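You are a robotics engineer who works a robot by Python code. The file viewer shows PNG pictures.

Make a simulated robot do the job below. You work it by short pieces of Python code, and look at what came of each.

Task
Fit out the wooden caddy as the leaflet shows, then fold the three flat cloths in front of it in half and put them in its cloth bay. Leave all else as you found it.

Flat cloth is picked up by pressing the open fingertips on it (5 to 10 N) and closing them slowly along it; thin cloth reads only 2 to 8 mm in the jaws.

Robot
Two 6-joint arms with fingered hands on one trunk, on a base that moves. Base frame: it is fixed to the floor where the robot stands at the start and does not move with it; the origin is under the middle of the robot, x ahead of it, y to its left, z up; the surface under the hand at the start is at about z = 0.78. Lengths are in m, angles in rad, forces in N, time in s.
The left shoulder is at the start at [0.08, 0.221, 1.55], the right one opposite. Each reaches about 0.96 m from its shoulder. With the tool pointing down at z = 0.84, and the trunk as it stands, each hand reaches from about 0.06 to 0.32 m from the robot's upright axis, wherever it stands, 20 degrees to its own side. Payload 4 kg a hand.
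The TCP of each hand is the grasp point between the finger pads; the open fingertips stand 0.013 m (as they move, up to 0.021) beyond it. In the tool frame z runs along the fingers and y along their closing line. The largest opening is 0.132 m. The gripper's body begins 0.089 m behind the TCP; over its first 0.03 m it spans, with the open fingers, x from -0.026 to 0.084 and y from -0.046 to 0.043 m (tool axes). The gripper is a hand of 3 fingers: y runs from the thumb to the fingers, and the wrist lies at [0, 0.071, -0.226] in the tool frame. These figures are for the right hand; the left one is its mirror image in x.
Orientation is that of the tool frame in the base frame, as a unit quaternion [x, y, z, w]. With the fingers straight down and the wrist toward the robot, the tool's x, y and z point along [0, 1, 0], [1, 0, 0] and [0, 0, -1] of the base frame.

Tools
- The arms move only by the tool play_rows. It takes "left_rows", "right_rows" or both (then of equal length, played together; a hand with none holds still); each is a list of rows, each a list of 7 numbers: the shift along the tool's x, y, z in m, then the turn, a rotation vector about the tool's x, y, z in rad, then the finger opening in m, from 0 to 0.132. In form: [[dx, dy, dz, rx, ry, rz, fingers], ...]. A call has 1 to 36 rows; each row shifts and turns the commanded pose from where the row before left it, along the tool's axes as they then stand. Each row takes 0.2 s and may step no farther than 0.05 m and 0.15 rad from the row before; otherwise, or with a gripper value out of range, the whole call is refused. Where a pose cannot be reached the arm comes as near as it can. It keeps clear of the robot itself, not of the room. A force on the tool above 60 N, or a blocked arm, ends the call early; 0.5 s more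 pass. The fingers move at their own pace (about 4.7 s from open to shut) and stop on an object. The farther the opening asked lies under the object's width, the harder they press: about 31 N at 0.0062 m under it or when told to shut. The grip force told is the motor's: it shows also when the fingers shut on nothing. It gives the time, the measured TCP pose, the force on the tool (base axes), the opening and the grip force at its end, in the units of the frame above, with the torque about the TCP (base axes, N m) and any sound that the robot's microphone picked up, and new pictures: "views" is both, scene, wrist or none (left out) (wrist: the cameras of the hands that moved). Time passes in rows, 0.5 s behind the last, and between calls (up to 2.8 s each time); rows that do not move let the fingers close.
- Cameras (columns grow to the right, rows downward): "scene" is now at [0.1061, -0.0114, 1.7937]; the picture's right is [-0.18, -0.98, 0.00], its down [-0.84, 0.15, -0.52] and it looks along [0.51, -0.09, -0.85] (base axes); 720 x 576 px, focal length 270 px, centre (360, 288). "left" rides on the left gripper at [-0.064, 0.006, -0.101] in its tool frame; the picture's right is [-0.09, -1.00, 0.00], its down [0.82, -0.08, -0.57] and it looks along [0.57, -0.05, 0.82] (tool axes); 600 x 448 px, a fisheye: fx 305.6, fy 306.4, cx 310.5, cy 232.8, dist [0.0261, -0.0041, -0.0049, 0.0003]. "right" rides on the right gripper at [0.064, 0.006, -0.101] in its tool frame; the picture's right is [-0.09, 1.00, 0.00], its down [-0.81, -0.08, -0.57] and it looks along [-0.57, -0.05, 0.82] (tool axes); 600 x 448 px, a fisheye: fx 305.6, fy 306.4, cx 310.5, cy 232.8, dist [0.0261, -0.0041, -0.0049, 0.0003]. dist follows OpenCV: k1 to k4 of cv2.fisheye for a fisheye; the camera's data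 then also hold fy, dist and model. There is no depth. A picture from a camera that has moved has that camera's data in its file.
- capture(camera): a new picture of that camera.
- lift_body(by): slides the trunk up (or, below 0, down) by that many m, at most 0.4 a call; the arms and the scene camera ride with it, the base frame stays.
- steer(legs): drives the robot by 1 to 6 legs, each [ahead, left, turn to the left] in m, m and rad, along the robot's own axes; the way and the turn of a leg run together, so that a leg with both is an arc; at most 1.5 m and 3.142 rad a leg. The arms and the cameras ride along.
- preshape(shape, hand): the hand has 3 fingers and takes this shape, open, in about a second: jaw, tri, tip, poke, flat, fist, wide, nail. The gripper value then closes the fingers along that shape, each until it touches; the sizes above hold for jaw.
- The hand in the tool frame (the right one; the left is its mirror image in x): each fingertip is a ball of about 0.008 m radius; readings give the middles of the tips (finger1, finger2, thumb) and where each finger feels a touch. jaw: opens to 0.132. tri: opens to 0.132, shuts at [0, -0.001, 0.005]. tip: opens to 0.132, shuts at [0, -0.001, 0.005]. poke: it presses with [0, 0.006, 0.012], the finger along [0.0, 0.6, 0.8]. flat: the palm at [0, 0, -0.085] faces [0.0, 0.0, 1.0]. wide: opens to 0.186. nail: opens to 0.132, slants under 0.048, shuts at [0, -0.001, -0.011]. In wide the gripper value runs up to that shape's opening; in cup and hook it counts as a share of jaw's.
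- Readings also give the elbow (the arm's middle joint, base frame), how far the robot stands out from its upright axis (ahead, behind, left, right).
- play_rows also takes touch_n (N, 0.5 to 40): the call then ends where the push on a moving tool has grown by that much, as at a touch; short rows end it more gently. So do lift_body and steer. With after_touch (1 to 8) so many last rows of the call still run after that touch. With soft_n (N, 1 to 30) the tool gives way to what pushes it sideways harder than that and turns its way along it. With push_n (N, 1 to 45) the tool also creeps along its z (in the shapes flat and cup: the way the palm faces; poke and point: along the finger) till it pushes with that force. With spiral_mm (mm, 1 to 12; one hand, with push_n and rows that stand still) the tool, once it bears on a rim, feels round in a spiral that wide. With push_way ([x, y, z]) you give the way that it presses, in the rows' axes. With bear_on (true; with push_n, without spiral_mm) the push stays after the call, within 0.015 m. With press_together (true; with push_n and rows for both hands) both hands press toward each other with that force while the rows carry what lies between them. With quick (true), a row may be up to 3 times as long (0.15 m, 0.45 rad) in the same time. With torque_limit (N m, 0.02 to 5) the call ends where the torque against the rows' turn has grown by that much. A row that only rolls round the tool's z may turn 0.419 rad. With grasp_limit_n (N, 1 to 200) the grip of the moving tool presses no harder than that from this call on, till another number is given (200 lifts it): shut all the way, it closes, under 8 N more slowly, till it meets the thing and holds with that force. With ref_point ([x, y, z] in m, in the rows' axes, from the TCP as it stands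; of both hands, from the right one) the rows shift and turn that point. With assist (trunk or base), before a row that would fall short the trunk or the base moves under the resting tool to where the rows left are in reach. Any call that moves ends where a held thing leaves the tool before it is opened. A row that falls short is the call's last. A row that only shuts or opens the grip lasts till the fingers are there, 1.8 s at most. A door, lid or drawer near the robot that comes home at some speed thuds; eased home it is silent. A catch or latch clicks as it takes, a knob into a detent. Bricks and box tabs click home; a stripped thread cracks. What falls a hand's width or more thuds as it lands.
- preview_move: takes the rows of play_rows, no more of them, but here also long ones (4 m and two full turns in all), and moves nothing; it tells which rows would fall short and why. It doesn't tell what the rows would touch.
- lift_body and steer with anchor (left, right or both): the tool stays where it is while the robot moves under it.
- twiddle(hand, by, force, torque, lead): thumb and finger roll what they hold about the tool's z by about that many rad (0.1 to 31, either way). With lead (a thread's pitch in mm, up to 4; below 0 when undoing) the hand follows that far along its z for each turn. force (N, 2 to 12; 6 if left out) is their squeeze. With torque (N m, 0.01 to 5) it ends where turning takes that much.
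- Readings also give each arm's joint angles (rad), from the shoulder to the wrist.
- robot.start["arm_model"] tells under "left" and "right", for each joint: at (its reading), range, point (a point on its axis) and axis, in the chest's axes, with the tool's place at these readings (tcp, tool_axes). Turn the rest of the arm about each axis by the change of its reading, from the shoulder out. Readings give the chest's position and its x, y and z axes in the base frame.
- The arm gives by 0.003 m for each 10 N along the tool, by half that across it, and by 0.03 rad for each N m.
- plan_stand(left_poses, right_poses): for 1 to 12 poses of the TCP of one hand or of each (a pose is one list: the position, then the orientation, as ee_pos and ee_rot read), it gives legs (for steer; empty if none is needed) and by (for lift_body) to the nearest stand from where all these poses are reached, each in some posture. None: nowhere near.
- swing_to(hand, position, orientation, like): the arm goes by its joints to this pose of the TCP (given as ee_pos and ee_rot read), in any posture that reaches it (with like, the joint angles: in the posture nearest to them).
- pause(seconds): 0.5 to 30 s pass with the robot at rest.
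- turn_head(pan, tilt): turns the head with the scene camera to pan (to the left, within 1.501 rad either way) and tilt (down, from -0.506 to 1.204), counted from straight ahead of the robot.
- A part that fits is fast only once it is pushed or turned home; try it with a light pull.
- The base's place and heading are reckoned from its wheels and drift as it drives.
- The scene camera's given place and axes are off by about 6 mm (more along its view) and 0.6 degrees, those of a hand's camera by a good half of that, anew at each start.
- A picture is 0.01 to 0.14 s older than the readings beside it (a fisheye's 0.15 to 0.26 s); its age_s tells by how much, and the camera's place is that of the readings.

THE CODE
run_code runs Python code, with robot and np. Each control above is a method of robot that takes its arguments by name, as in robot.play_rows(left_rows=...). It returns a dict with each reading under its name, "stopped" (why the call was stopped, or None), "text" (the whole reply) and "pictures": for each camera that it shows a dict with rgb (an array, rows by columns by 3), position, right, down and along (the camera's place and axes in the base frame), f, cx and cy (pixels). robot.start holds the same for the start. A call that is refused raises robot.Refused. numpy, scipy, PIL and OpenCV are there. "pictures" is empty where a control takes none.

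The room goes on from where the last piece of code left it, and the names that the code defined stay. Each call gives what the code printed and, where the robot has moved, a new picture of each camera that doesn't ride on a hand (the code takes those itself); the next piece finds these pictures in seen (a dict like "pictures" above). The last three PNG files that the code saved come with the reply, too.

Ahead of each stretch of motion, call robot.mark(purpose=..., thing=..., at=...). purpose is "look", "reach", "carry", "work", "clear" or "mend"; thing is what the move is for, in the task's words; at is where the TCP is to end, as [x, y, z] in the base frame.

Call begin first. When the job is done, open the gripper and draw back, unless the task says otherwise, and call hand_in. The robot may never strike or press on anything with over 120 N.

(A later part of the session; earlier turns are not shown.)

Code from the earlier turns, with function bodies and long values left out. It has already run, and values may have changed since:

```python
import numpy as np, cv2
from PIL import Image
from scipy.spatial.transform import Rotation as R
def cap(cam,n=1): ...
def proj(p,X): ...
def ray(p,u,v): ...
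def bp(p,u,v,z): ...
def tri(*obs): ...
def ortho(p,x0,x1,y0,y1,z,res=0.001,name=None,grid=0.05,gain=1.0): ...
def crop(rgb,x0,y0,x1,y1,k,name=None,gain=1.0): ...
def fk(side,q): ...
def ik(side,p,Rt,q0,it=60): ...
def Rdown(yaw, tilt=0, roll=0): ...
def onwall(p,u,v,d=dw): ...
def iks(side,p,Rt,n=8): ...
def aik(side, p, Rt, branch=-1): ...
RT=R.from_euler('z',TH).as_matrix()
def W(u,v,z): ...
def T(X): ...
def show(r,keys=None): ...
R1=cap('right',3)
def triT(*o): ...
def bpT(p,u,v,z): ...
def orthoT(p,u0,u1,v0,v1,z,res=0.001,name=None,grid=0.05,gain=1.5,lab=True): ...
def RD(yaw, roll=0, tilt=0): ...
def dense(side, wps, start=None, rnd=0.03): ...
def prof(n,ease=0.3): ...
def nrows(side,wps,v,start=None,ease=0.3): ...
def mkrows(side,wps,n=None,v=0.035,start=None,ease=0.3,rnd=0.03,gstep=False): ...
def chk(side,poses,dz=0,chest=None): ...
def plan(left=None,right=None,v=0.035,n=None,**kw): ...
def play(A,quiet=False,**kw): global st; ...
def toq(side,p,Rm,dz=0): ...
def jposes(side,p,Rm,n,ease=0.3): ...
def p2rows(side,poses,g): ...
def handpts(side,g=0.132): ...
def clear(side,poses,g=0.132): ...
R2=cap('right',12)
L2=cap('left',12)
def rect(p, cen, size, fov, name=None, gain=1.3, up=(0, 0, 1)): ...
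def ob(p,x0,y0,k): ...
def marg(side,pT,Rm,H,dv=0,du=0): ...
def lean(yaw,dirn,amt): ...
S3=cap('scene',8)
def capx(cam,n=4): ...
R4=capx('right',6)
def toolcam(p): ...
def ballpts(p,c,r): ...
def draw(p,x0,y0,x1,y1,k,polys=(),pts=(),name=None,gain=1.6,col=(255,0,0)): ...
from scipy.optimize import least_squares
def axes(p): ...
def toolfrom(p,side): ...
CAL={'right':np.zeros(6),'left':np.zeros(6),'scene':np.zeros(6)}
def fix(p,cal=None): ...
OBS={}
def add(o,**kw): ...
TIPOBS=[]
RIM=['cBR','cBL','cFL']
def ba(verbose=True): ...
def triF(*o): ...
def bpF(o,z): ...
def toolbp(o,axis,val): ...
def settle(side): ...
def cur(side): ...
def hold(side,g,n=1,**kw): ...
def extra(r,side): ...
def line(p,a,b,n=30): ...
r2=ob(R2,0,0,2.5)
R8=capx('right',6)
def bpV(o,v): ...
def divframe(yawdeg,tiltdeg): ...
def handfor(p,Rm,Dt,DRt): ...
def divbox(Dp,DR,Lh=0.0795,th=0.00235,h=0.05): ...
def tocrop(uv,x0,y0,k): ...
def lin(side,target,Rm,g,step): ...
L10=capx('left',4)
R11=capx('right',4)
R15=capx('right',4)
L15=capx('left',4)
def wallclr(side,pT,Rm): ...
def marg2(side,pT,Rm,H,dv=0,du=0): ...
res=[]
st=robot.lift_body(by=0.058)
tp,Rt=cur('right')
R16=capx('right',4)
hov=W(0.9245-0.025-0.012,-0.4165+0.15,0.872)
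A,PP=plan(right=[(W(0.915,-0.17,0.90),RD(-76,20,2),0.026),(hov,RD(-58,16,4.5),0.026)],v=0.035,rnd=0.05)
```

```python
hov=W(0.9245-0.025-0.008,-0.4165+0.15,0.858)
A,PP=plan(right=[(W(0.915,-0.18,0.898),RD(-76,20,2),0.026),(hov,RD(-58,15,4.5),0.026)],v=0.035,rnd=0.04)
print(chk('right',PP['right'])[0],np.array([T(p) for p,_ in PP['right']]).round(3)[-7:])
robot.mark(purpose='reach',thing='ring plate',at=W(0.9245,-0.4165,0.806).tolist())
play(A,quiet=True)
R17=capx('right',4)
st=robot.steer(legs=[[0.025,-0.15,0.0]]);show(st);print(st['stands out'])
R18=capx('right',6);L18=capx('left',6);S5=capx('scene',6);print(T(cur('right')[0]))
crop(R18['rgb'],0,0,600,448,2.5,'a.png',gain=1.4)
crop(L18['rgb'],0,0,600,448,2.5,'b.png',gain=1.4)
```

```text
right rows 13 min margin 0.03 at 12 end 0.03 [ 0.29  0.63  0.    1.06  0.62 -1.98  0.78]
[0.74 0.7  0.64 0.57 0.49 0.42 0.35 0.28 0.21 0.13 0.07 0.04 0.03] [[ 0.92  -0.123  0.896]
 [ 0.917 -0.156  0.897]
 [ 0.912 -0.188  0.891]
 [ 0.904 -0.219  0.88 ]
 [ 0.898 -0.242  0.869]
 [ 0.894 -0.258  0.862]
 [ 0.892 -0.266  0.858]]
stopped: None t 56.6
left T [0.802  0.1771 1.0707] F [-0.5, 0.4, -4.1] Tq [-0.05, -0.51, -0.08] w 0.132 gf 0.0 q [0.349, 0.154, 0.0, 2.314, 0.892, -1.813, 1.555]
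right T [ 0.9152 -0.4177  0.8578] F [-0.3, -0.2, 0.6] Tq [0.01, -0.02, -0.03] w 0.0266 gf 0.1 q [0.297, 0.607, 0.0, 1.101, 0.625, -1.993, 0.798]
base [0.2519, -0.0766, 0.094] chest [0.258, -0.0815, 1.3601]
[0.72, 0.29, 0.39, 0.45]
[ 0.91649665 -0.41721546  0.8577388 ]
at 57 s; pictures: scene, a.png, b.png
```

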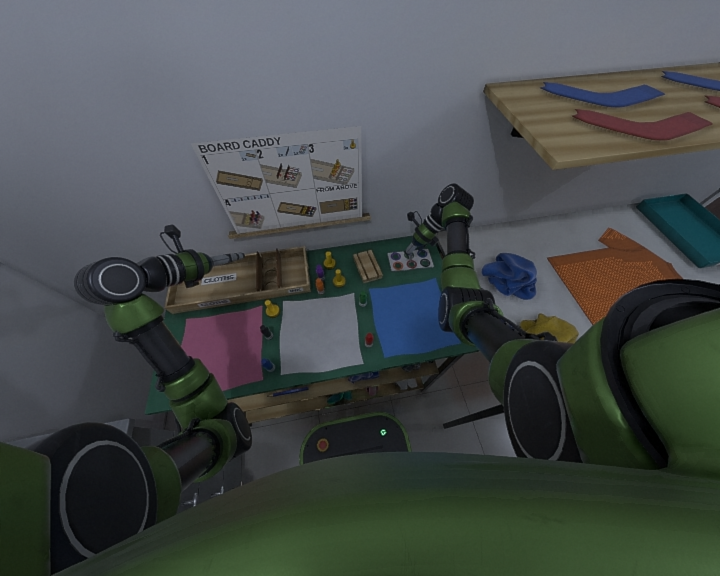

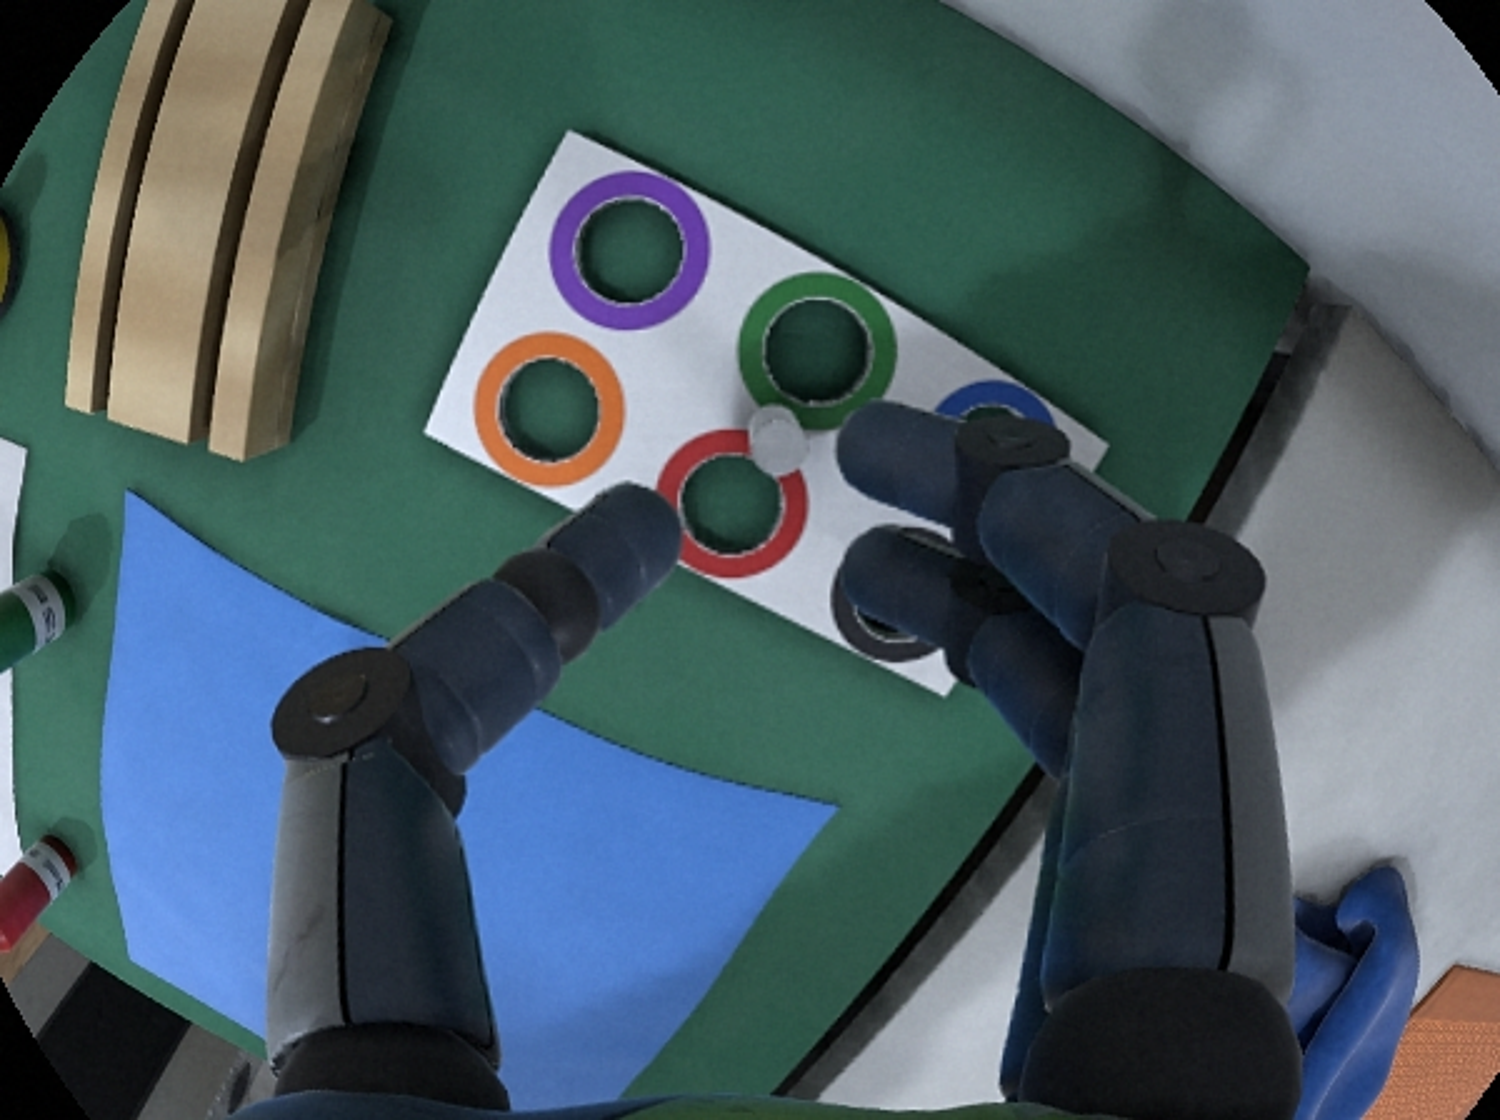

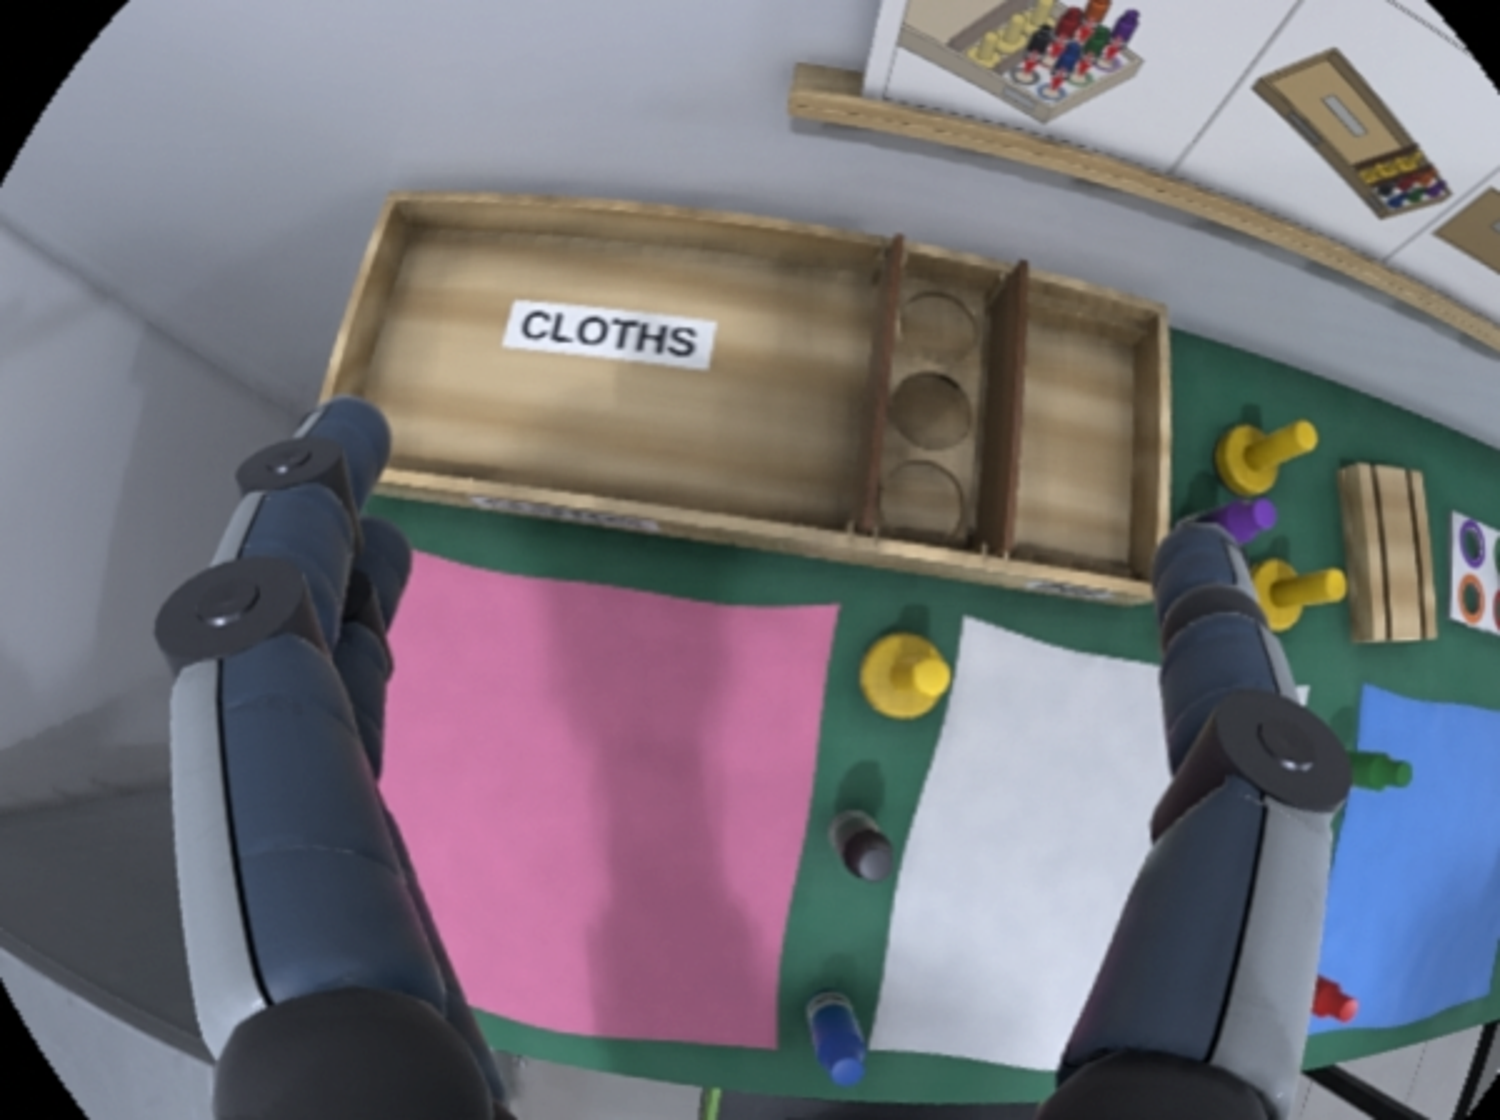

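```python
STAND=1; SOFF={0:np.zeros(3),1:np.zeros(3)}
SC=W(0.9,0,0)
def sT(k,so=None):
    o=(so or SOFF)[k];M=R.from_euler('z',o[2]).as_matrix();return M,SC-M@SC+np.array([o[0],o[1],0])
def fix(p,cal=None,so=None):
    c=(cal or CAL)[p['cam']];M=axes(p);M2=M@R.from_rotvec(c[3:]).as_matrix();A_,b_=sT(p.get('stand',0),so)
    q=dict(p);q['position']=A_@(p['position']+M@c[:3])+b_;q['right'],q['down'],q['along']=(A_@M2).T;return q
def toolW(p,so=None):
    tp,Rt=toolfrom(p,p['cam']);A_,b_=sT(p.get('stand',0),so);return A_@tp+b_,A_@Rt
def cur(side):
    p=robot.capture(camera=side)['pictures'][side];p=dict(p);p['cam']=side;p['stand']=STAND;return toolW(p)
def capx(cam,n=4):
    p=cap(cam,n);p['cam']=cam;p['stand']=STAND
    if cam!='scene': p['tips']=np.array(st[cam+'_fingertips'])
    return p
def chestW():
    A_,b_=sT(STAND);return A_@np.array(st['chest position'])+b_,A_@np.array(st['chest axes']).T
def chk(side,poses,dz=0,chest=None):
    c,C=chestW();c=c+[0,0,dz]
    br=-1 if st[side+'_joint angles'][5]<0 else 1
    out=[aik(side,C.T@(p-c),C.T@Rm,br) for p,Rm in poses]
    return np.array([o[1] if o[0] is not None else -1 for o in out]).round(2),(out[-1][0].round(2) if out[-1][0] is not None else None)
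for p in (R18,L18,S5):p['stand']=1
add(ob(R18,0,0,2.5),pBL=(568,129),pFR=(946,697),rp=(630,250),ro=(550,409),rg=(817,350),rr=(732,503),post=(779,447),bFL=(127,489),bFR=(838,805),wFR=(27,449),pFL=(424,433),pBR=(1109,444))
add(ob(L18,0,0,2.5),cBL=(388,193),cBR=(1166,304),k2=(931,410),pkFR=(839,604),wFL=(964,616),pkNR=(777,1048),wNL=(871,1048),pkFL=(413,549),wFR=(1310,686),bFL=(1365,685),pBL=(1452,511),ro=(1470,598),rp=(1473,545),lBL=(512,299),lBR=(717,321),lFR=(709,369),lFL=(502,347),pegAt=(1303,436),pegBt=(1332,584),pegCt=(931,677),purt=(1261,514),blkt=(873,862),blut=(847,1069),grnt=(1404,773),redt=(1346,1007))
add(ob(R16,0,0,2.2),cBR=(955,104),k3=(529,279),k1=(584,594),lBR=(220,406),lFR=(237,485),lBL=(36,464),lFL=(49,528),pkFR=(527,741),wFR=(1217,615),pegAt=(1237,326),pegBt=(1270,567),pegCt=(631,911),purt=(1172,523))
add(ob(R11,0,0,2.5),cBR=(80,118),pBL=(1200,308),rp=(1277,401),rg=(1409,429),rr=(1384,579),wFR=(599,809),bFR=(1459,777),purt=(75,586),orgt=(111,802),pegAt=(184,320),post=(1457,520))
add(ob(R15,100,0,2.8),cBR=(1061,37),k3=(339,322),k1=(437,850),wFR=(1376,840),orgt=(1322,1008))
add(ob(R8,100,0,3),k3=(756,322),lBR=(243,457),lFR=(256,577),pegCt=(820,1223))
add(ob(L2,0,0,2),lBL=(623,192),lBR=(809,226),lFR=(806,266),lFL=(617,232))
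add(ob(R1,0,0,2),grnt=(417,155),redt=(101,229),bFL=(612,186))
add(ob(R1,300,40,4),ro=(370,691),pFL=(299,598),pBR=(507,1027))
add(ob(R4,0,0,2.5),orgt=(167,775),post=(1411,524))
add(ob(R2,150,295,6),pegBt=(1305,700))
add(ob(S3,130,100,3.4),pkNR=(611,872),wNL=(674,855),blut=(627,802),blkt=(611,691))
FLAT=['wFR','bFR','wFL','wNR','pkFL','pkFR','pkNL','bFL','pkNR','wNL']
GROUPS=[FLAT,RIM,['pBL','pFR','pFL','pBR','rp','ro','rg','rr','rb','rk'],['lBL','lBR','lFR','lFL'],['k1','k2','k3'],['pegAt','pegBt','pegCt'],['purt','orgt','blkt','blut','grnt','redt']]
def ba(verbose=True):
    names=[k for k in OBS if len(OBS[k])>1];ks=[k for k in SOFF if k!=0];ns=18+3*len(ks)
    X0=np.array([tri(*[(fix(p),u,v) for p,u,v in OBS[k]])[0] for k in names])
    pics={};
    for i,k in enumerate(names):
        for p,u,v in OBS[k]: pics.setdefault(id(p),(p,[],[]));pics[id(p)][1].append(i);pics[id(p)][2].append((u,v))
    def unpack(x):
        so={0:np.zeros(3)};so.update({k:x[18+3*i:21+3*i] for i,k in enumerate(ks)})
        return {'right':x[:6],'left':x[6:12],'scene':x[12:18]},so,x[ns:].reshape(-1,3)
    def f(x):
        cal,so,X=unpack(x);res=[]
        for p,idx,uv in pics.values(): res.append(((proj(fix(p,cal,so),X[idx])-uv)/(0.4 if p['cam']=='scene' else 0.7)).ravel())
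        for t,(p,u,v) in TIPOBS:
            tp,Rt=toolW(p,so);res.append((proj(fix(p,cal,so),tp+Rt@t)-[u,v])/1.5)
        for G in GROUPS:
            z=np.array([X[names.index(k),2] for k in G if k in names]);res.append((z-z.mean())/0.0005)
        res+=[x[:3]/0.003,x[3:6]/0.006,x[6:9]/0.003,x[9:12]/0.006,x[12:15]/0.006,x[15:18]/0.01,x[18:ns]/0.02]
        return np.concatenate(res)
    s=least_squares(f,np.r_[CAL['right'],CAL['left'],CAL['scene'],np.concatenate([SOFF[k] for k in ks]),X0.ravel()],loss='soft_l1',x_scale=0.003,max_nfev=25)
    cal,so,X=unpack(s.x);CAL.update(cal);SOFF.update(so)
    print({k:v.round(4) for k,v in cal.items()},{k:v.round(4) for k,v in so.items()},'rms',np.sqrt(np.mean(s.fun**2)))
    PT={k:T(P_) for k,P_ in zip(names,X)}
    if verbose:
        for k,P_ in zip(names,X): print(k,T(P_).round(4),[round(float(np.linalg.norm(proj(fix(p),P_)-[u,v])),1) for p,u,v in OBS[k]])
    for t,(p,u,v) in TIPOBS:
        tp,Rt=toolW(p);print('tip',np.round(proj(fix(p),tp+Rt@t)-[u,v],1),end=' ')
    return PT
PT=ba()
```

```text
{'right': array([ 0.0021,  0.0017, -0.0018, -0.0028, -0.0046, -0.0001]), 'left': array([-0.    ,  0.0003,  0.0009,  0.0004, -0.0069,  0.0017]), 'scene': array([ 0.0048,  0.0014, -0.0051, -0.0062,  0.0007, -0.0015])} {0: array([0., 0., 0.]), 1: array([-0.0001,  0.0021, -0.0007])} rms 0.7215741176416219
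d1f [ 0.9951 -0.2213  0.8405] [0.6, 0.9, 1.3]
d1n [ 0.8388 -0.2415  0.8411] [0.4, 0.6]
d2f [ 0.9989 -0.2598  0.8433] [0.2, 0.3, 0.6]
d2n [ 0.8436 -0.2815  0.8408] [0.2, 0.3]
cBR [ 1.0273 -0.0316  0.8262] [1.9, 1.0, 0.2, 0.8, 0.9, 0.7, 0.6, 1.2]
pBL [ 0.9702 -0.3383  0.7871] [0.7, 0.1, 0.2, 0.4, 0.1]
pFR [ 0.879  -0.4939  0.7872] [0.7, 0.2, 0.4, 0.1]
rp [ 0.9492 -0.3652  0.7869] [0.1, 0.3, 0.4, 0.4, 0.5]
rg [ 0.9471 -0.4166  0.7871] [0.3, 0.3, 0.6, 1.4]
rb [ 0.9442 -0.4683  0.7872] [0.5, 0.3, 0.5, 0.5]
rr [ 0.9029 -0.4148  0.7869] [0.2, 0.5, 0.6, 0.5, 0.3]
rk [ 0.9003 -0.466   0.7871] [0.1, 0.3, 0.3, 0.4]
wFR [ 0.8212 -0.1832  0.7833] [0.2, 0.2, 0.3, 0.4, 0.5, 0.3, 0.1, 0.7]
bFR [ 0.8304 -0.4853  0.7832] [0.3, 0.5, 0.6, 0.2, 0.5, 0.6]
wFL [0.8296 0.0646 0.7833] [2.1, 0.5, 1.6]
pegAt [ 0.9563 -0.1135  0.8506] [0.9, 1.4, 0.2, 0.9, 0.6]
purt [ 0.9009 -0.0758  0.8577] [0.9, 1.1, 0.6, 0.8, 0.3]
wNR [ 0.5698 -0.1686  0.7832] [0.9, 0.5, 0.2]
k3 [0.9912 0.1017 0.7986] [0.7, 1.0, 0.0, 0.5, 0.8]
k2 [0.9392 0.101  0.7987] [0.2, 0.6, 0.7, 0.3]
cBL [1.0216 0.4356 0.8261] [0.2, 0.6, 0.8, 1.0]
cFL [0.8489 0.4337 0.826 ] [0.6, 0.2]
pkFL [0.8197 0.3833 0.7833] [0.3, 0.9, 0.2, 4.4]
pkFR [0.8261 0.1358 0.7837] [0.5, 0.2, 0.8, 1.5]
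pkNL [0.5687 0.3789 0.7833] [0.0, 0.0]
ro [ 0.9057 -0.3632  0.7869] [0.3, 0.6, 0.3]
post [ 0.9247 -0.4159  0.8135] [0.1, 0.9, 0.6]
bFL [ 0.828  -0.2372  0.7835] [0.2, 0.7, 0.4]
pFL [ 0.8864 -0.3344  0.7871] [0.0, 0.1]
pBR [ 0.9629 -0.4975  0.7871] [0.1, 0.3]
pkNR [0.5754 0.1313 0.7834] [0.5, 0.4]
wNL [0.5808 0.0779 0.7834] [0.2, 0.2]
lBL [0.9716 0.3466 0.7936] [1.4, 0.5, 0.5]
lBR [0.9729 0.2261 0.7939] [0.3, 0.3, 0.3, 0.9]
lFR [0.9431 0.2258 0.7938] [0.2, 0.3, 0.5, 0.3]
lFL [0.9418 0.346  0.7937] [0.6, 0.7, 0.6]
pegBt [ 0.8739 -0.137   0.8502] [0.4, 0.2, 0.4]
pegCt [0.7943 0.0984 0.85  ] [1.5, 0.1, 1.2]
blkt [0.708  0.1115 0.8575] [0.4, 0.5]
blut [0.605  0.1059 0.8576] [0.1, 0.1]
grnt [ 0.7713 -0.2062  0.8576] [0.1, 0.0]
redt [ 0.6282 -0.1974  0.8576] [1.1, 0.3]
k1 [0.8881 0.1002 0.7986] [0.8, 0.5]
orgt [ 0.845  -0.07    0.8577] [0.1, 0.1, 0.1]
tip [1.5 0.6] tip [-0.   1.5] tip [2.2 2.3] tip [-0.3 -0.3] tip [1.1 0.4] tip [0.8 2.3]
at 57 s; pictures: none, as the robot has not moved
```

```python
for yaw,rl in [(-50,5),(-52,6),(-54,6),(-52,8)]:
    print(yaw,rl,chk('right',[(W(0.924,-0.414,z),RD(yaw,rl,4.5)) for z in (0.806,0.83)]+[(W(0.94,0.018,z),RD(yaw-86.9,rl,4.5)) for z in (0.833,0.88)]))
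Rg=RD(-52,7,4.5)
g=W(0.9247,-0.416,0.8035)-Rg@np.array([0,0.002,0.0045]);print(T(g))
A,PP=plan(right=[(g+[0,0,0.022],Rg,0.026),(g,Rg,0.026)],v=0.014,rnd=0.01)
play(A)
R19=capx('right',4);print(T(cur('right')[0]))
crop(R19['rgb'],130,60,480,360,3.5,'a.png',gain=1.5)
```

```text
-50 5 (array([0.17, 0.07, 0.18, 0.16]), array([-0.51,  0.83,  0.  ,  0.77,  0.09, -0.98,  2.84]))
-52 6 (array([0.17, 0.08, 0.12, 0.11]), array([-0.52,  0.83,  0.  ,  0.77,  0.04, -0.97,  2.89]))
-54 6 (array([0.17, 0.09, 0.07, 0.06]), array([-0.52,  0.83,  0.  ,  0.77,  0.01, -0.97,  2.94]))
-52 8 (array([0.16, 0.08, 0.1 , 0.1 ]), array([-0.53,  0.82,  0.  ,  0.78, -0.  , -0.97,  2.9 ]))
[ 0.92282457 -0.41449033  0.80779577]
right rows 7 min margin 0.03 at 0 end 0.15 [ 0.25  0.79  0.    0.64  0.47 -1.86  0.65]
stopped: None t 58.6
left T [0.8013 0.1791 1.0704] F [-0.5, 0.1, -3.3] Tq [0.0, -0.42, -0.04] w 0.132 gf 0.1 q [0.349, 0.154, 0.0, 2.316, 0.894, -1.815, 1.555]
right T [ 0.9214 -0.4156  0.8086] F [-0.5, 0.0, 0.9] Tq [-0.01, -0.07, -0.02] w 0.0266 gf 0.0 q [0.251, 0.754, 0.0, 0.712, 0.468, -1.885, 0.667]
base [0.2518, -0.0764, 0.094] chest [0.2576, -0.0796, 1.3601]
right joints allow a turn about the tool's z of [2.269, -3.665]
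[ 0.92252304 -0.41318877  0.80859733]
at 59 s; pictures: scene, a.png
```

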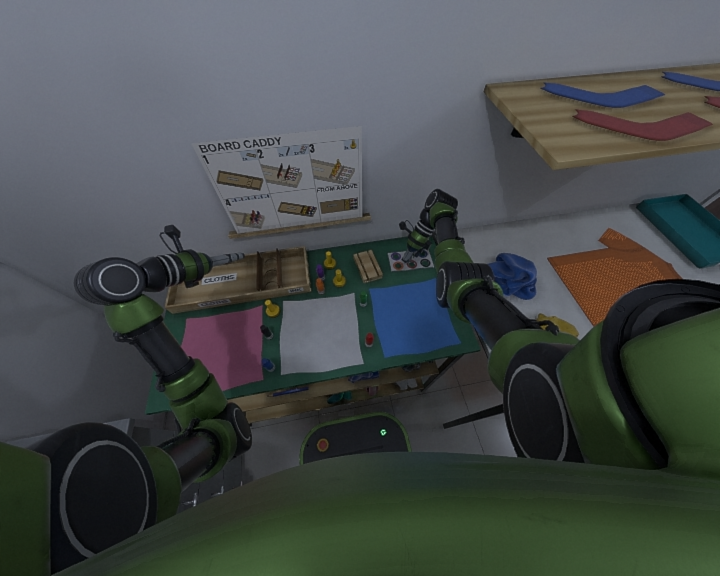

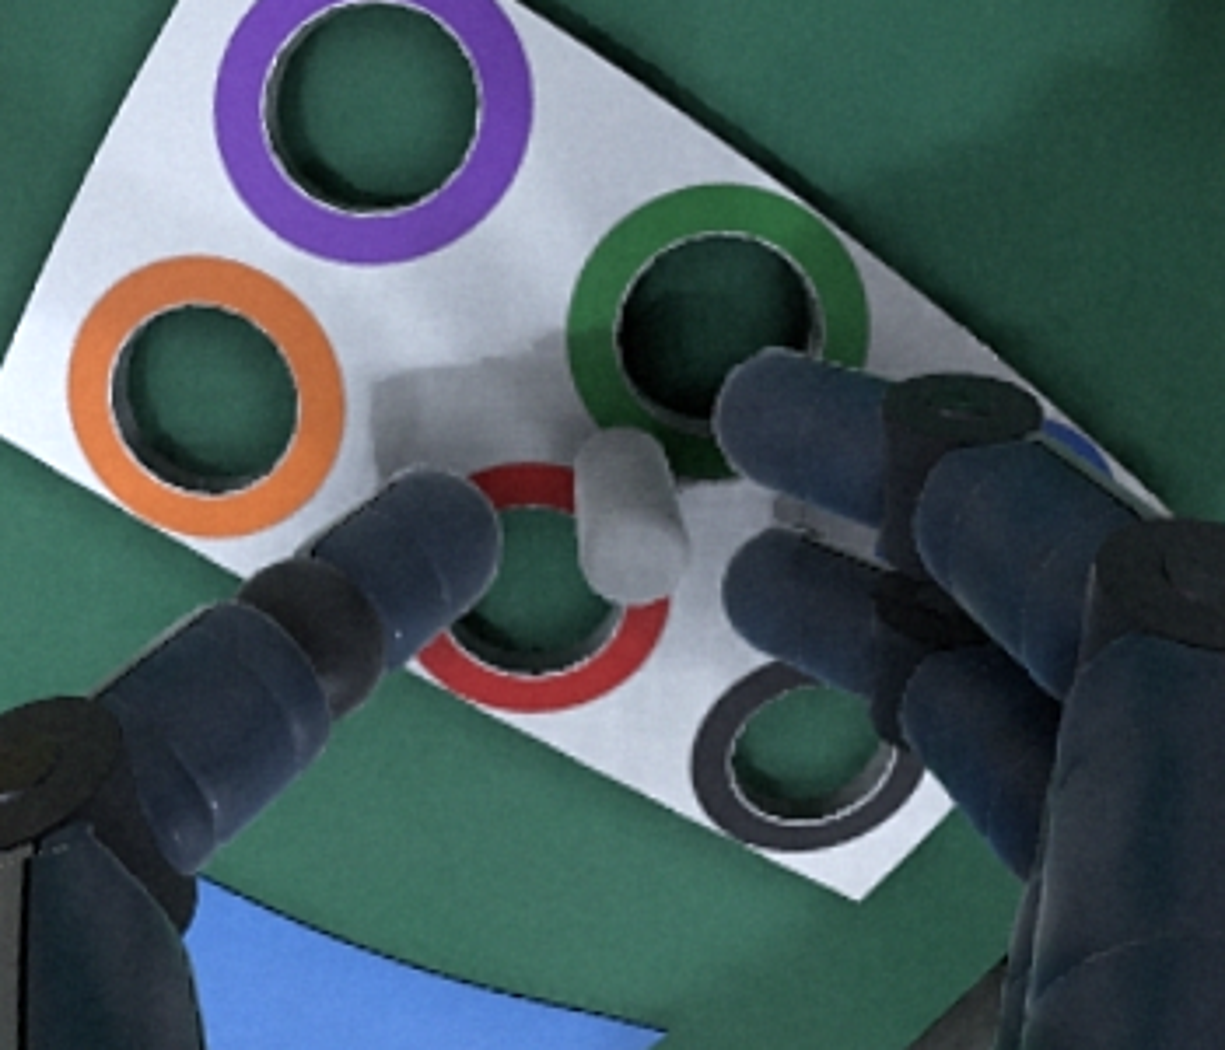

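```python
hold('right',0.0,1,grasp_limit_n=14);extra(st,'right')
R20=capx('right',3)
tp,Rt=cur('right')
robot.mark(purpose='carry',thing='ring plate',at=W(0.94,0.018,0.835).tolist())
if len(st.get('right_touch',[]))>=3:
    A,PP=plan(right=[(tp+[0,0,0.022],Rt,0)],n=4);play(A);extra(st,'right')
R21=capx('right',5)
crop(R21['rgb'],100,0,500,360,3.3,'a.png',gain=1.5)
```

```text
stopped: None t 60.4
left T [0.8014 0.179  1.0704] F [-0.7, -0.4, -3.4] Tq [0.04, -0.45, 0.02] w 0.132 gf 0.0 q [0.349, 0.154, 0.0, 2.316, 0.894, -1.815, 1.555]
right T [ 0.9219 -0.4157  0.8084] F [-0.6, -0.1, 0.7] Tq [-0.01, -0.09, -0.01] w 0.0031 gf 9.8 q [0.251, 0.757, 0.0, 0.707, 0.468, -1.883, 0.665]
base [0.2518, -0.0764, 0.094] chest [0.2577, -0.0796, 1.3601]
left_mean force [-0.49, -0.19, -3.4]
right_mean force [-0.38, -0.02, 0.79]
right_touch [[0.0062, 0.0063, 0.0029], [-0.0061, 0.0085, 0.0045], [0.0004, -0.0009, 0.0043]]
right joints allow a turn about the tool's z of [2.269, -3.665]
['right_mean force: [-0.38, -0.02, 0.79]', 'right_touch: [[0.0062, 0.0063, 0.0029], [-0.0061, 0.0085, 0.0045], [0.0004, -0.0009, 0.0043]]', "right joints allow a turn about the tool's z of: [2.269, -3.665]"] [[0.0126, 0.0063, 0.0045], [-0.0121, 0.0111, 0.0062], [0.0, -0.0073, 0.0027]]
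right rows 4 min margin 0.07 at 3 end 0.07 [ 0.25  0.76  0.    0.76  0.48 -1.93  0.7 ]
stopped: None t 61.9
left T [0.8014 0.179  1.0704] F [-0.8, -0.3, -3.3] Tq [0.03, -0.45, 0.01] w 0.132 gf 0.1 q [0.349, 0.154, 0.0, 2.316, 0.894, -1.815, 1.555]
right T [ 0.9214 -0.4157  0.8298] F [-0.5, 0.2, -0.8] Tq [-0.02, -0.08, -0.05] w 0.0018 gf 14.3 q [0.251, 0.735, 0.0, 0.81, 0.482, -1.955, 0.705]
base [0.2518, -0.0764, 0.094] chest [0.2577, -0.0796, 1.3601]
right_touch [[0.0054, 0.0072, 0.0003], [-0.0066, 0.0094, 0.005], [-0.0002, 0.0015, 0.0041]]
right joints allow a turn about the tool's z of [2.269, -0.349]
['right_touch: [[0.0054, 0.0072, 0.0003], [-0.0066, 0.0094, 0.005], [-0.0002, 0.0015, 0.0041]]', "right joints allow a turn about the tool's z of: [2.269, -0.349]"] [[0.0118, 0.0029, 0.0032], [-0.0121, 0.0111, 0.0062], [-0.0004, -0.0063, 0.0032]]
at 62 s; pictures: scene, a.png
```

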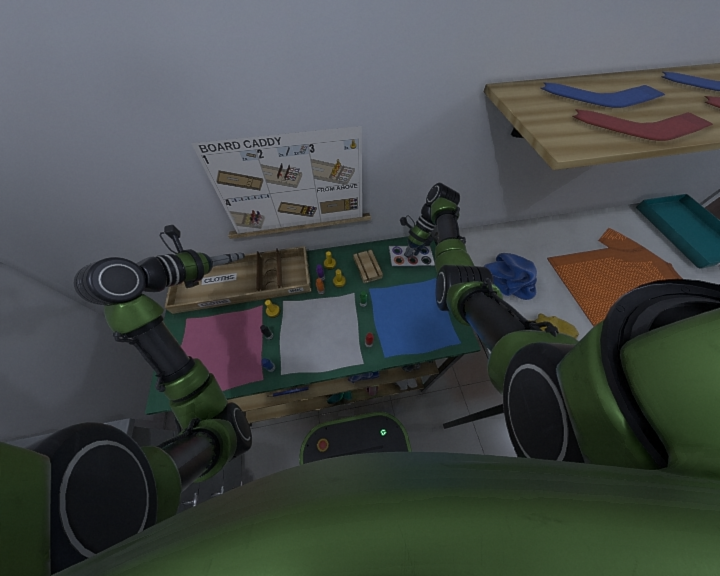

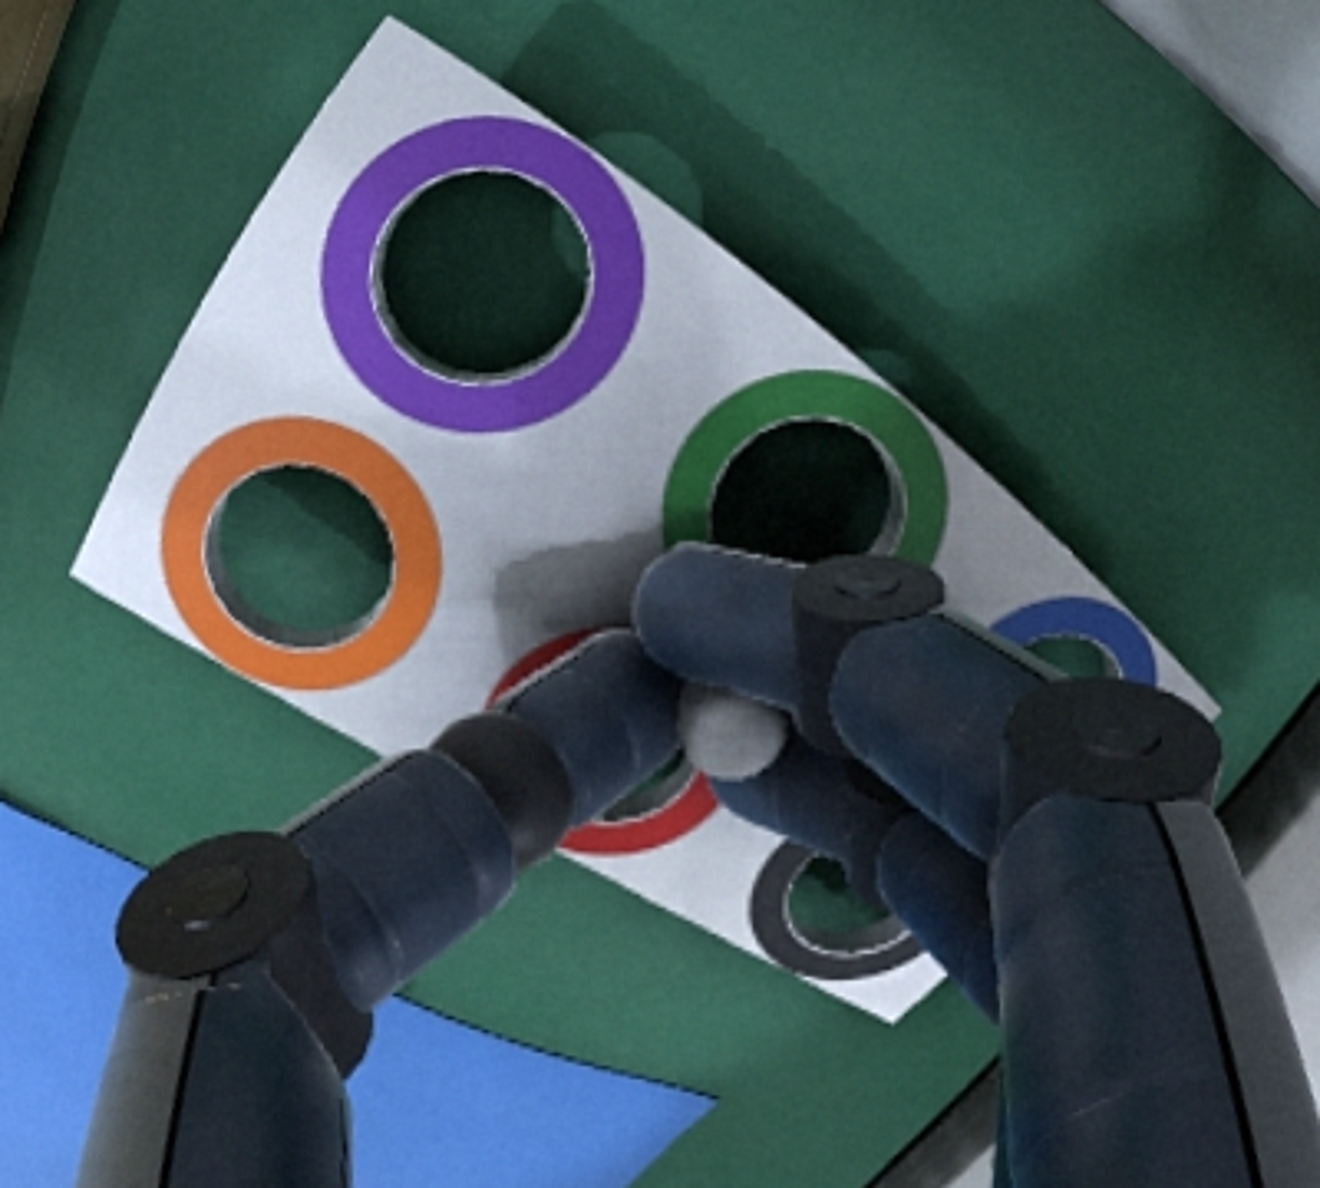

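```python
PLH,PLW=0.0798,0.042
RING={'o':(0.0517,0.022),'p':(0.0517,-0.022),'r':(0,0.022),'g':(0,-0.022),'k':(-0.0517,0.022),'b':(-0.0517,-0.022)}
CORN={'O':(PLH,PLW),'P':(PLH,-PLW),'K':(-PLH,PLW),'B':(-PLH,-PLW)}
def pnp(p,pts,p0,R0_):
    q=fix(p);X=np.array([list(a)+[0] if len(a)==2 else a for a,_ in pts]);uv=np.array([b[1:] for _,b in pts])
    f=lambda x:(proj(q,p0+x[:3]+X@(R.from_rotvec(x[3:]).as_matrix()@R0_).T)-uv).ravel()
    s=least_squares(f,np.zeros(6));return p0+s.x[:3],R.from_rotvec(s.x[3:]).as_matrix()@R0_,s.fun.round(1)
def desc(p,M):
    Mt=RT.T@M;return 'pos %s yaw %.2f normal %s'%(T(p).round(4),np.degrees(np.arctan2(Mt[1,0],Mt[0,0])),np.degrees(Mt[:2,2]).round(2))
o=ob(R21,100,0,3.3)
pp,pR,res=pnp(R21,[(CORN['P'],o(390,15)),(CORN['O'],o(69,573)),(CORN['K'],o(892,1024)),(CORN['B'],o(1224,714)),(RING['p'],o(483,275)),(RING['o'],o(301,555))],W(0.9246,-0.416,0.809),RT@R.from_euler('z',87.35,degrees=True).as_matrix())
print(desc(pp,pR),res)
tp,Rt=toolW(R21);Pt=Rt.T@(pp-tp);PRt=Rt.T@pR;print(Pt)
R22=capx('right',5)
print(np.abs(R22['rgb'].astype(float)-R21['rgb']).mean())
def circ(c,M,x,y,r,z=0): 
    t=np.linspace(0,2*np.pi,40);return c+np.stack([x+r*np.cos(t),y+r*np.sin(t),0*t+z],1)@M.T
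def platemodel(c,M):
    k=[CORN[i] for i in 'OPBKO'];e=np.vstack([np.linspace(list(k[i])+[0],list(k[i+1])+[0],20) for i in range(4)])
    return [c+e@M.T]+[circ(c,M,*xy,0.0192) for xy in RING.values()]+[circ(c,M,*xy,0.0127) for xy in RING.values()]+[circ(c,M,0,0,0.006,0.026)]
draw(R22,100,0,500,360,3.3,[proj(fix(R22),b) for b in platemodel(pp,pR)],name='a.png',gain=1.5)
```

```text
pos [ 0.9268 -0.4158  0.8097] yaw 84.44 normal [-2.73 -4.62] [-0.  -0.6  0.7 -0.6 -0.2  0.4 -0.1 -0.5  0.   0.4 -0.4  0.9]
[-0.00062554  0.00298152  0.02053825]
3.2809325396825395
at 62 s; pictures: a.png
```

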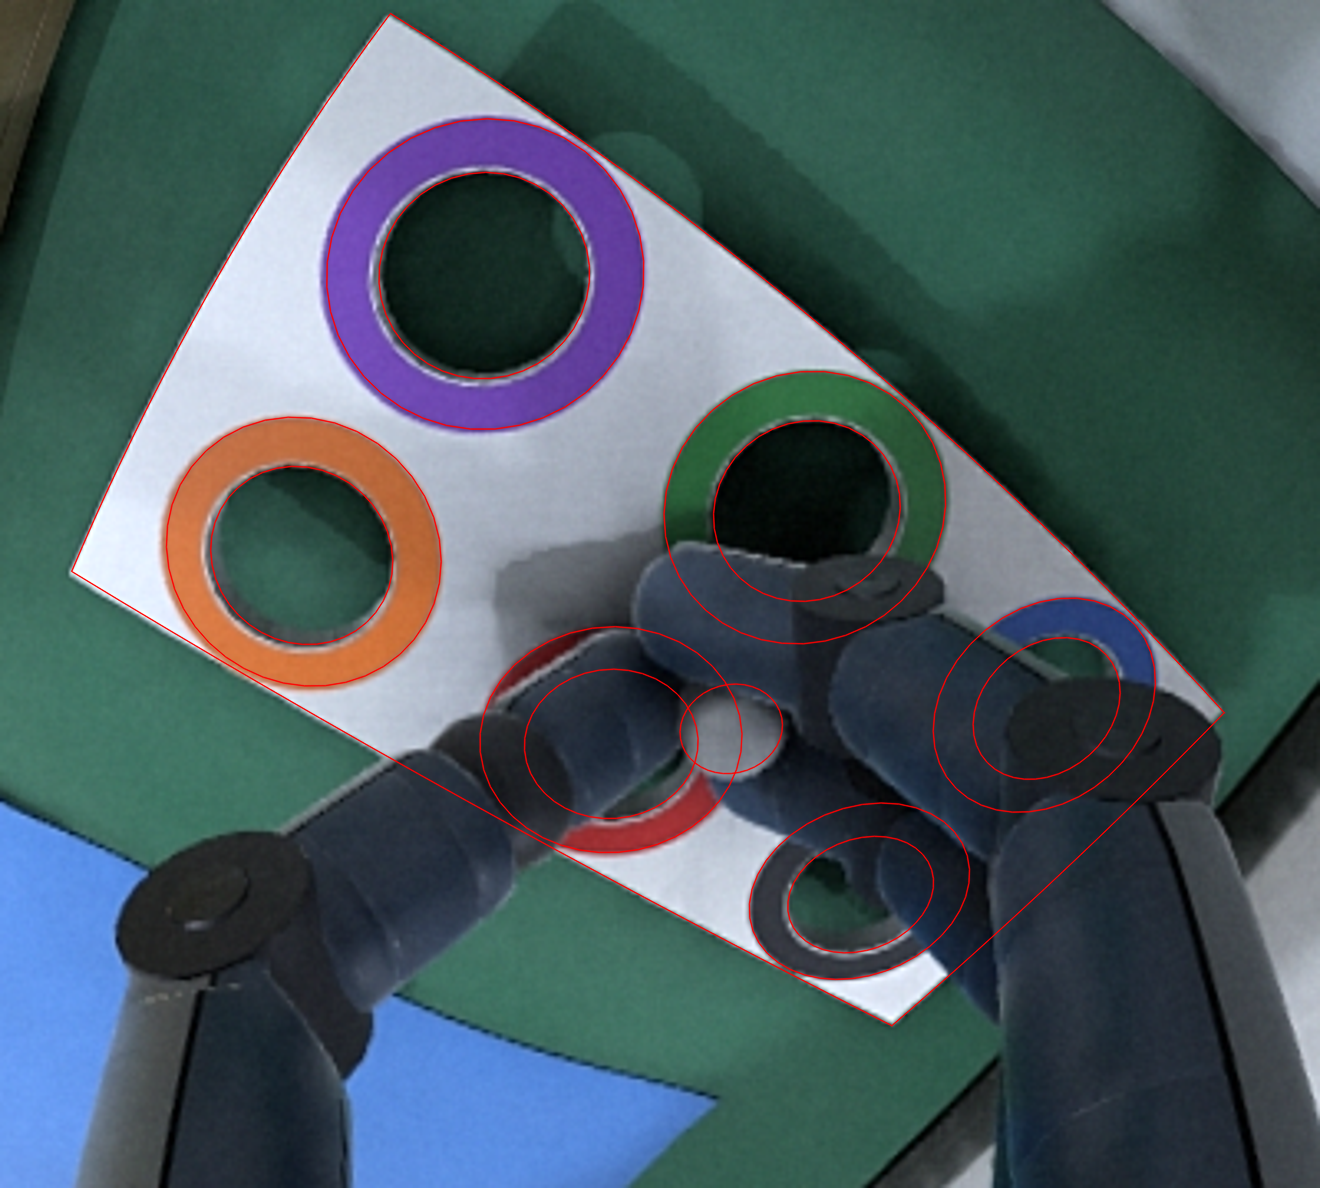

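```python
def Rz(d): return RT@R.from_euler('z',d,degrees=True).as_matrix()
def PH(u,v,z,yaw,Pt_=None,PRt_=None): return handfor(W(u,v,z),Rz(yaw),Pt if Pt_ is None else Pt_,PRt if PRt_ is None else PRt_)
for z in (0.818,0.83,0.86,0.885):
    h=PH(0.939,0.0168,z,0.45);print(z,T(h[0]).round(3),chk('right',[h]),round(wallclr('right',T(h[0]),h[1]),3))
tp,Rt=cur('right')
tl=R.from_matrix(pR@Rz(84.44).T)
def PHt(u,v,z,yaw,fr):
    Rp=Rz(yaw)@R.from_rotvec(fr*R.from_matrix(Rz(84.44).T@pR).as_rotvec()).as_matrix();return handfor(W(u,v,z),Rp,Pt,PRt)
wp=[PHt(0.915,-0.33,0.855,62,1)+(0,),PHt(0.905,-0.24,0.882,42,0.7)+(0,),PHt(0.915,-0.06,0.882,8,0)+(0,),PH(0.935,0.008,0.875,0.45)+(0,),PH(0.939,0.012,0.858,0.45)+(0,)]
A,PP=plan(right=wp,v=0.028,rnd=0.04)
print(chk('right',PP['right'])[0])
print([round(wallclr('right',T(p),M),3) for p,M in PP['right']])
for p,M in PP['right']:
    c=p+M@Pt;Mp=M@PRt;Q=np.array([T(c+Mp@np.array([a,b,-0.006])) for a,b in CORN.values()]);print(T(c).round(3),'low',Q[:,2].min().round(3),'vmax',Q[:,1].max().round(3),'umax',Q[:,0].max().round(3))
print(robot.preview_move(**A)['text'])
```

```text
0.818 [0.943 0.021 0.838] (array([-1]), None) -0.0
0.83 [0.943 0.021 0.85 ] (array([0.22]), array([-0.49,  0.96,  0.  ,  0.43,  0.17, -0.83,  2.77])) 0.006
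0.86 [0.943 0.021 0.88 ] (array([0.2]), array([-0.49,  0.91,  0.  ,  0.63,  0.15, -0.97,  2.8 ])) 0.011
0.885 [0.943 0.021 0.905] (array([0.19]), array([-0.49,  0.9 ,  0.  ,  0.73,  0.15, -1.05,  2.82])) 0.013
right rows 22 min margin 0.06 at 1 end 0.21 [-0.49  0.9   0.    0.65  0.16 -0.97  2.79]
[0.07 0.06 0.06 0.07 0.09 0.12 0.16 0.21 0.27 0.33 0.39 0.46 0.53 0.59
 0.57 0.44 0.35 0.29 0.23 0.2  0.2  0.21]
[np.float64(0.046), np.float64(0.049), np.float64(0.053), np.float64(0.057), np.float64(0.057), np.float64(0.058), np.float64(0.041), np.float64(0.042), np.float64(0.043), np.float64(0.043), np.float64(0.041), np.float64(0.038), np.float64(0.036), np.float64(0.035), np.float64(0.033), np.float64(0.032), np.float64(0.028), np.float64(0.023), np.float64(0.019), np.float64(0.016), np.float64(0.013), np.float64(0.011)]
[ 0.926 -0.411  0.812] low 0.798 vmax -0.326 umax 0.978
[ 0.925 -0.403  0.817] low 0.802 vmax -0.317 umax 0.979
[ 0.924 -0.391  0.823] low 0.808 vmax -0.304 umax 0.981
[ 0.921 -0.377  0.83 ] low 0.816 vmax -0.288 umax 0.984
[ 0.919 -0.358  0.84 ] low 0.826 vmax -0.269 umax 0.987
[ 0.916 -0.336  0.85 ] low 0.836 vmax -0.246 umax 0.989
[ 0.913 -0.313  0.86 ] low 0.846 vmax -0.222 umax 0.991
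[ 0.91  -0.287  0.868] low 0.855 vmax -0.198 umax 0.992
[ 0.908 -0.262  0.875] low 0.862 vmax -0.175 umax 0.993
[ 0.907 -0.236  0.88 ] low 0.868 vmax -0.151 umax 0.994
[ 0.907 -0.209  0.882] low 0.871 vmax -0.128 umax 0.996
[ 0.908 -0.181  0.882] low 0.872 vmax -0.104 umax 0.998
[ 0.91  -0.154  0.882] low 0.873 vmax -0.081 umax 1.0
[ 0.911 -0.126  0.882] low 0.874 vmax -0.059 umax 1.001
[ 0.913 -0.099  0.882] low 0.875 vmax -0.037 umax 1.001
[ 0.915 -0.071  0.882] low 0.875 vmax -0.016 umax 1.001
[ 0.92  -0.045  0.88 ] low 0.874 vmax 0.006 umax 1.004
[ 0.926 -0.023  0.878] low 0.872 vmax 0.025 umax 1.008
[ 0.931 -0.005  0.876] low 0.87 vmax 0.04 umax 1.012
[0.935 0.007 0.872] low 0.866 vmax 0.05 umax 1.015
[0.938 0.011 0.864] low 0.858 vmax 0.053 umax 1.018
[0.939 0.012 0.858] low 0.852 vmax 0.055 umax 1.019
every row is in reach
right fingertips at the last pose, as now bent (base frame): [[0.94, 0.084, 0.876], [0.917, 0.094, 0.874], [0.937, 0.1, 0.875]]
at 62 s; pictures: scene
```

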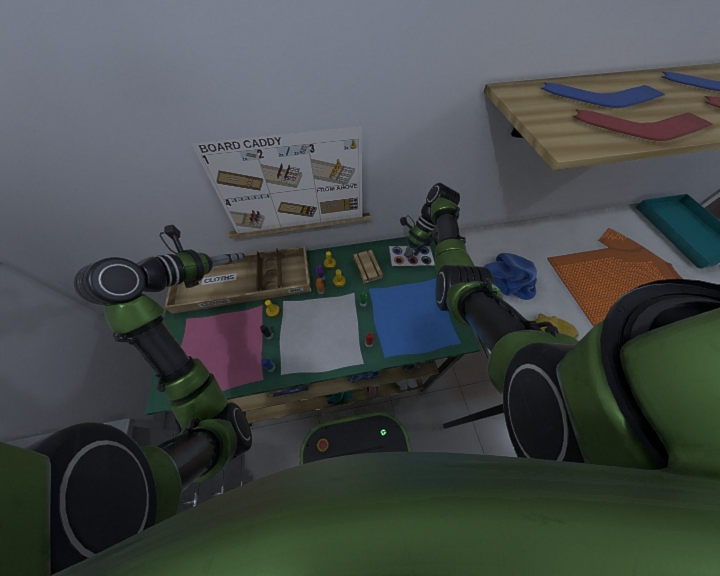

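```python
a=crop(L18['rgb'],305,10,375,60,10,gain=1.6);b=crop(L15['rgb'],530,40,600,90,10,gain=1.8)
c=crop(L10['rgb'],520,40,590,110,10,gain=1.8);d=crop(S3['rgb'],150,215,200,265,14,gain=2)
Image.fromarray(np.vstack([np.hstack([a,b]),np.hstack([c,d])])).save('a.png')
l=ob(L2,440,0,7);l18=ob(L18,0,0,2.5);s=ob(S3,260,190,14)
print('front bottom',triF(l(183,195),l18(790,117),r2(258,692)),'front top',triF(l(222,120),l18(790,90),r2(251,670)),'wall top',triF(l(180,55),l18(796,65),s(142,240)))
print('leaflet bottom-left',triF(l(384,177),l18(863,97)),'top-left',triF(r2(82,108),ob(S3,130,100,3.4)(397,22),ob(S5,0,0,1)(193,142)))
```

```text
front bottom (array([1.0137, 0.2008, 0.9272]), [[0.8, -0.1], [-1.0, -0.5], [0.4, 0.6]]) front top (array([1.0182, 0.201 , 0.9399]), [[-0.0, -0.2], [0.2, -0.5], [-0.0, 0.5]]) wall top (array([1.0418, 0.201 , 0.932 ]), [[-0.1, -0.0], [0.4, -0.2], [-0.1, 0.1]])
leaflet bottom-left (array([1.0235, 0.1706, 0.9372]), [[0.0, 0.3], [-0.1, -0.3]]) top-left (array([1.0444, 0.1696, 1.2308]), [[0.1, 0.9], [0.7, -1.0], [-0.7, 0.5]])
at 62 s; pictures: a.png
```

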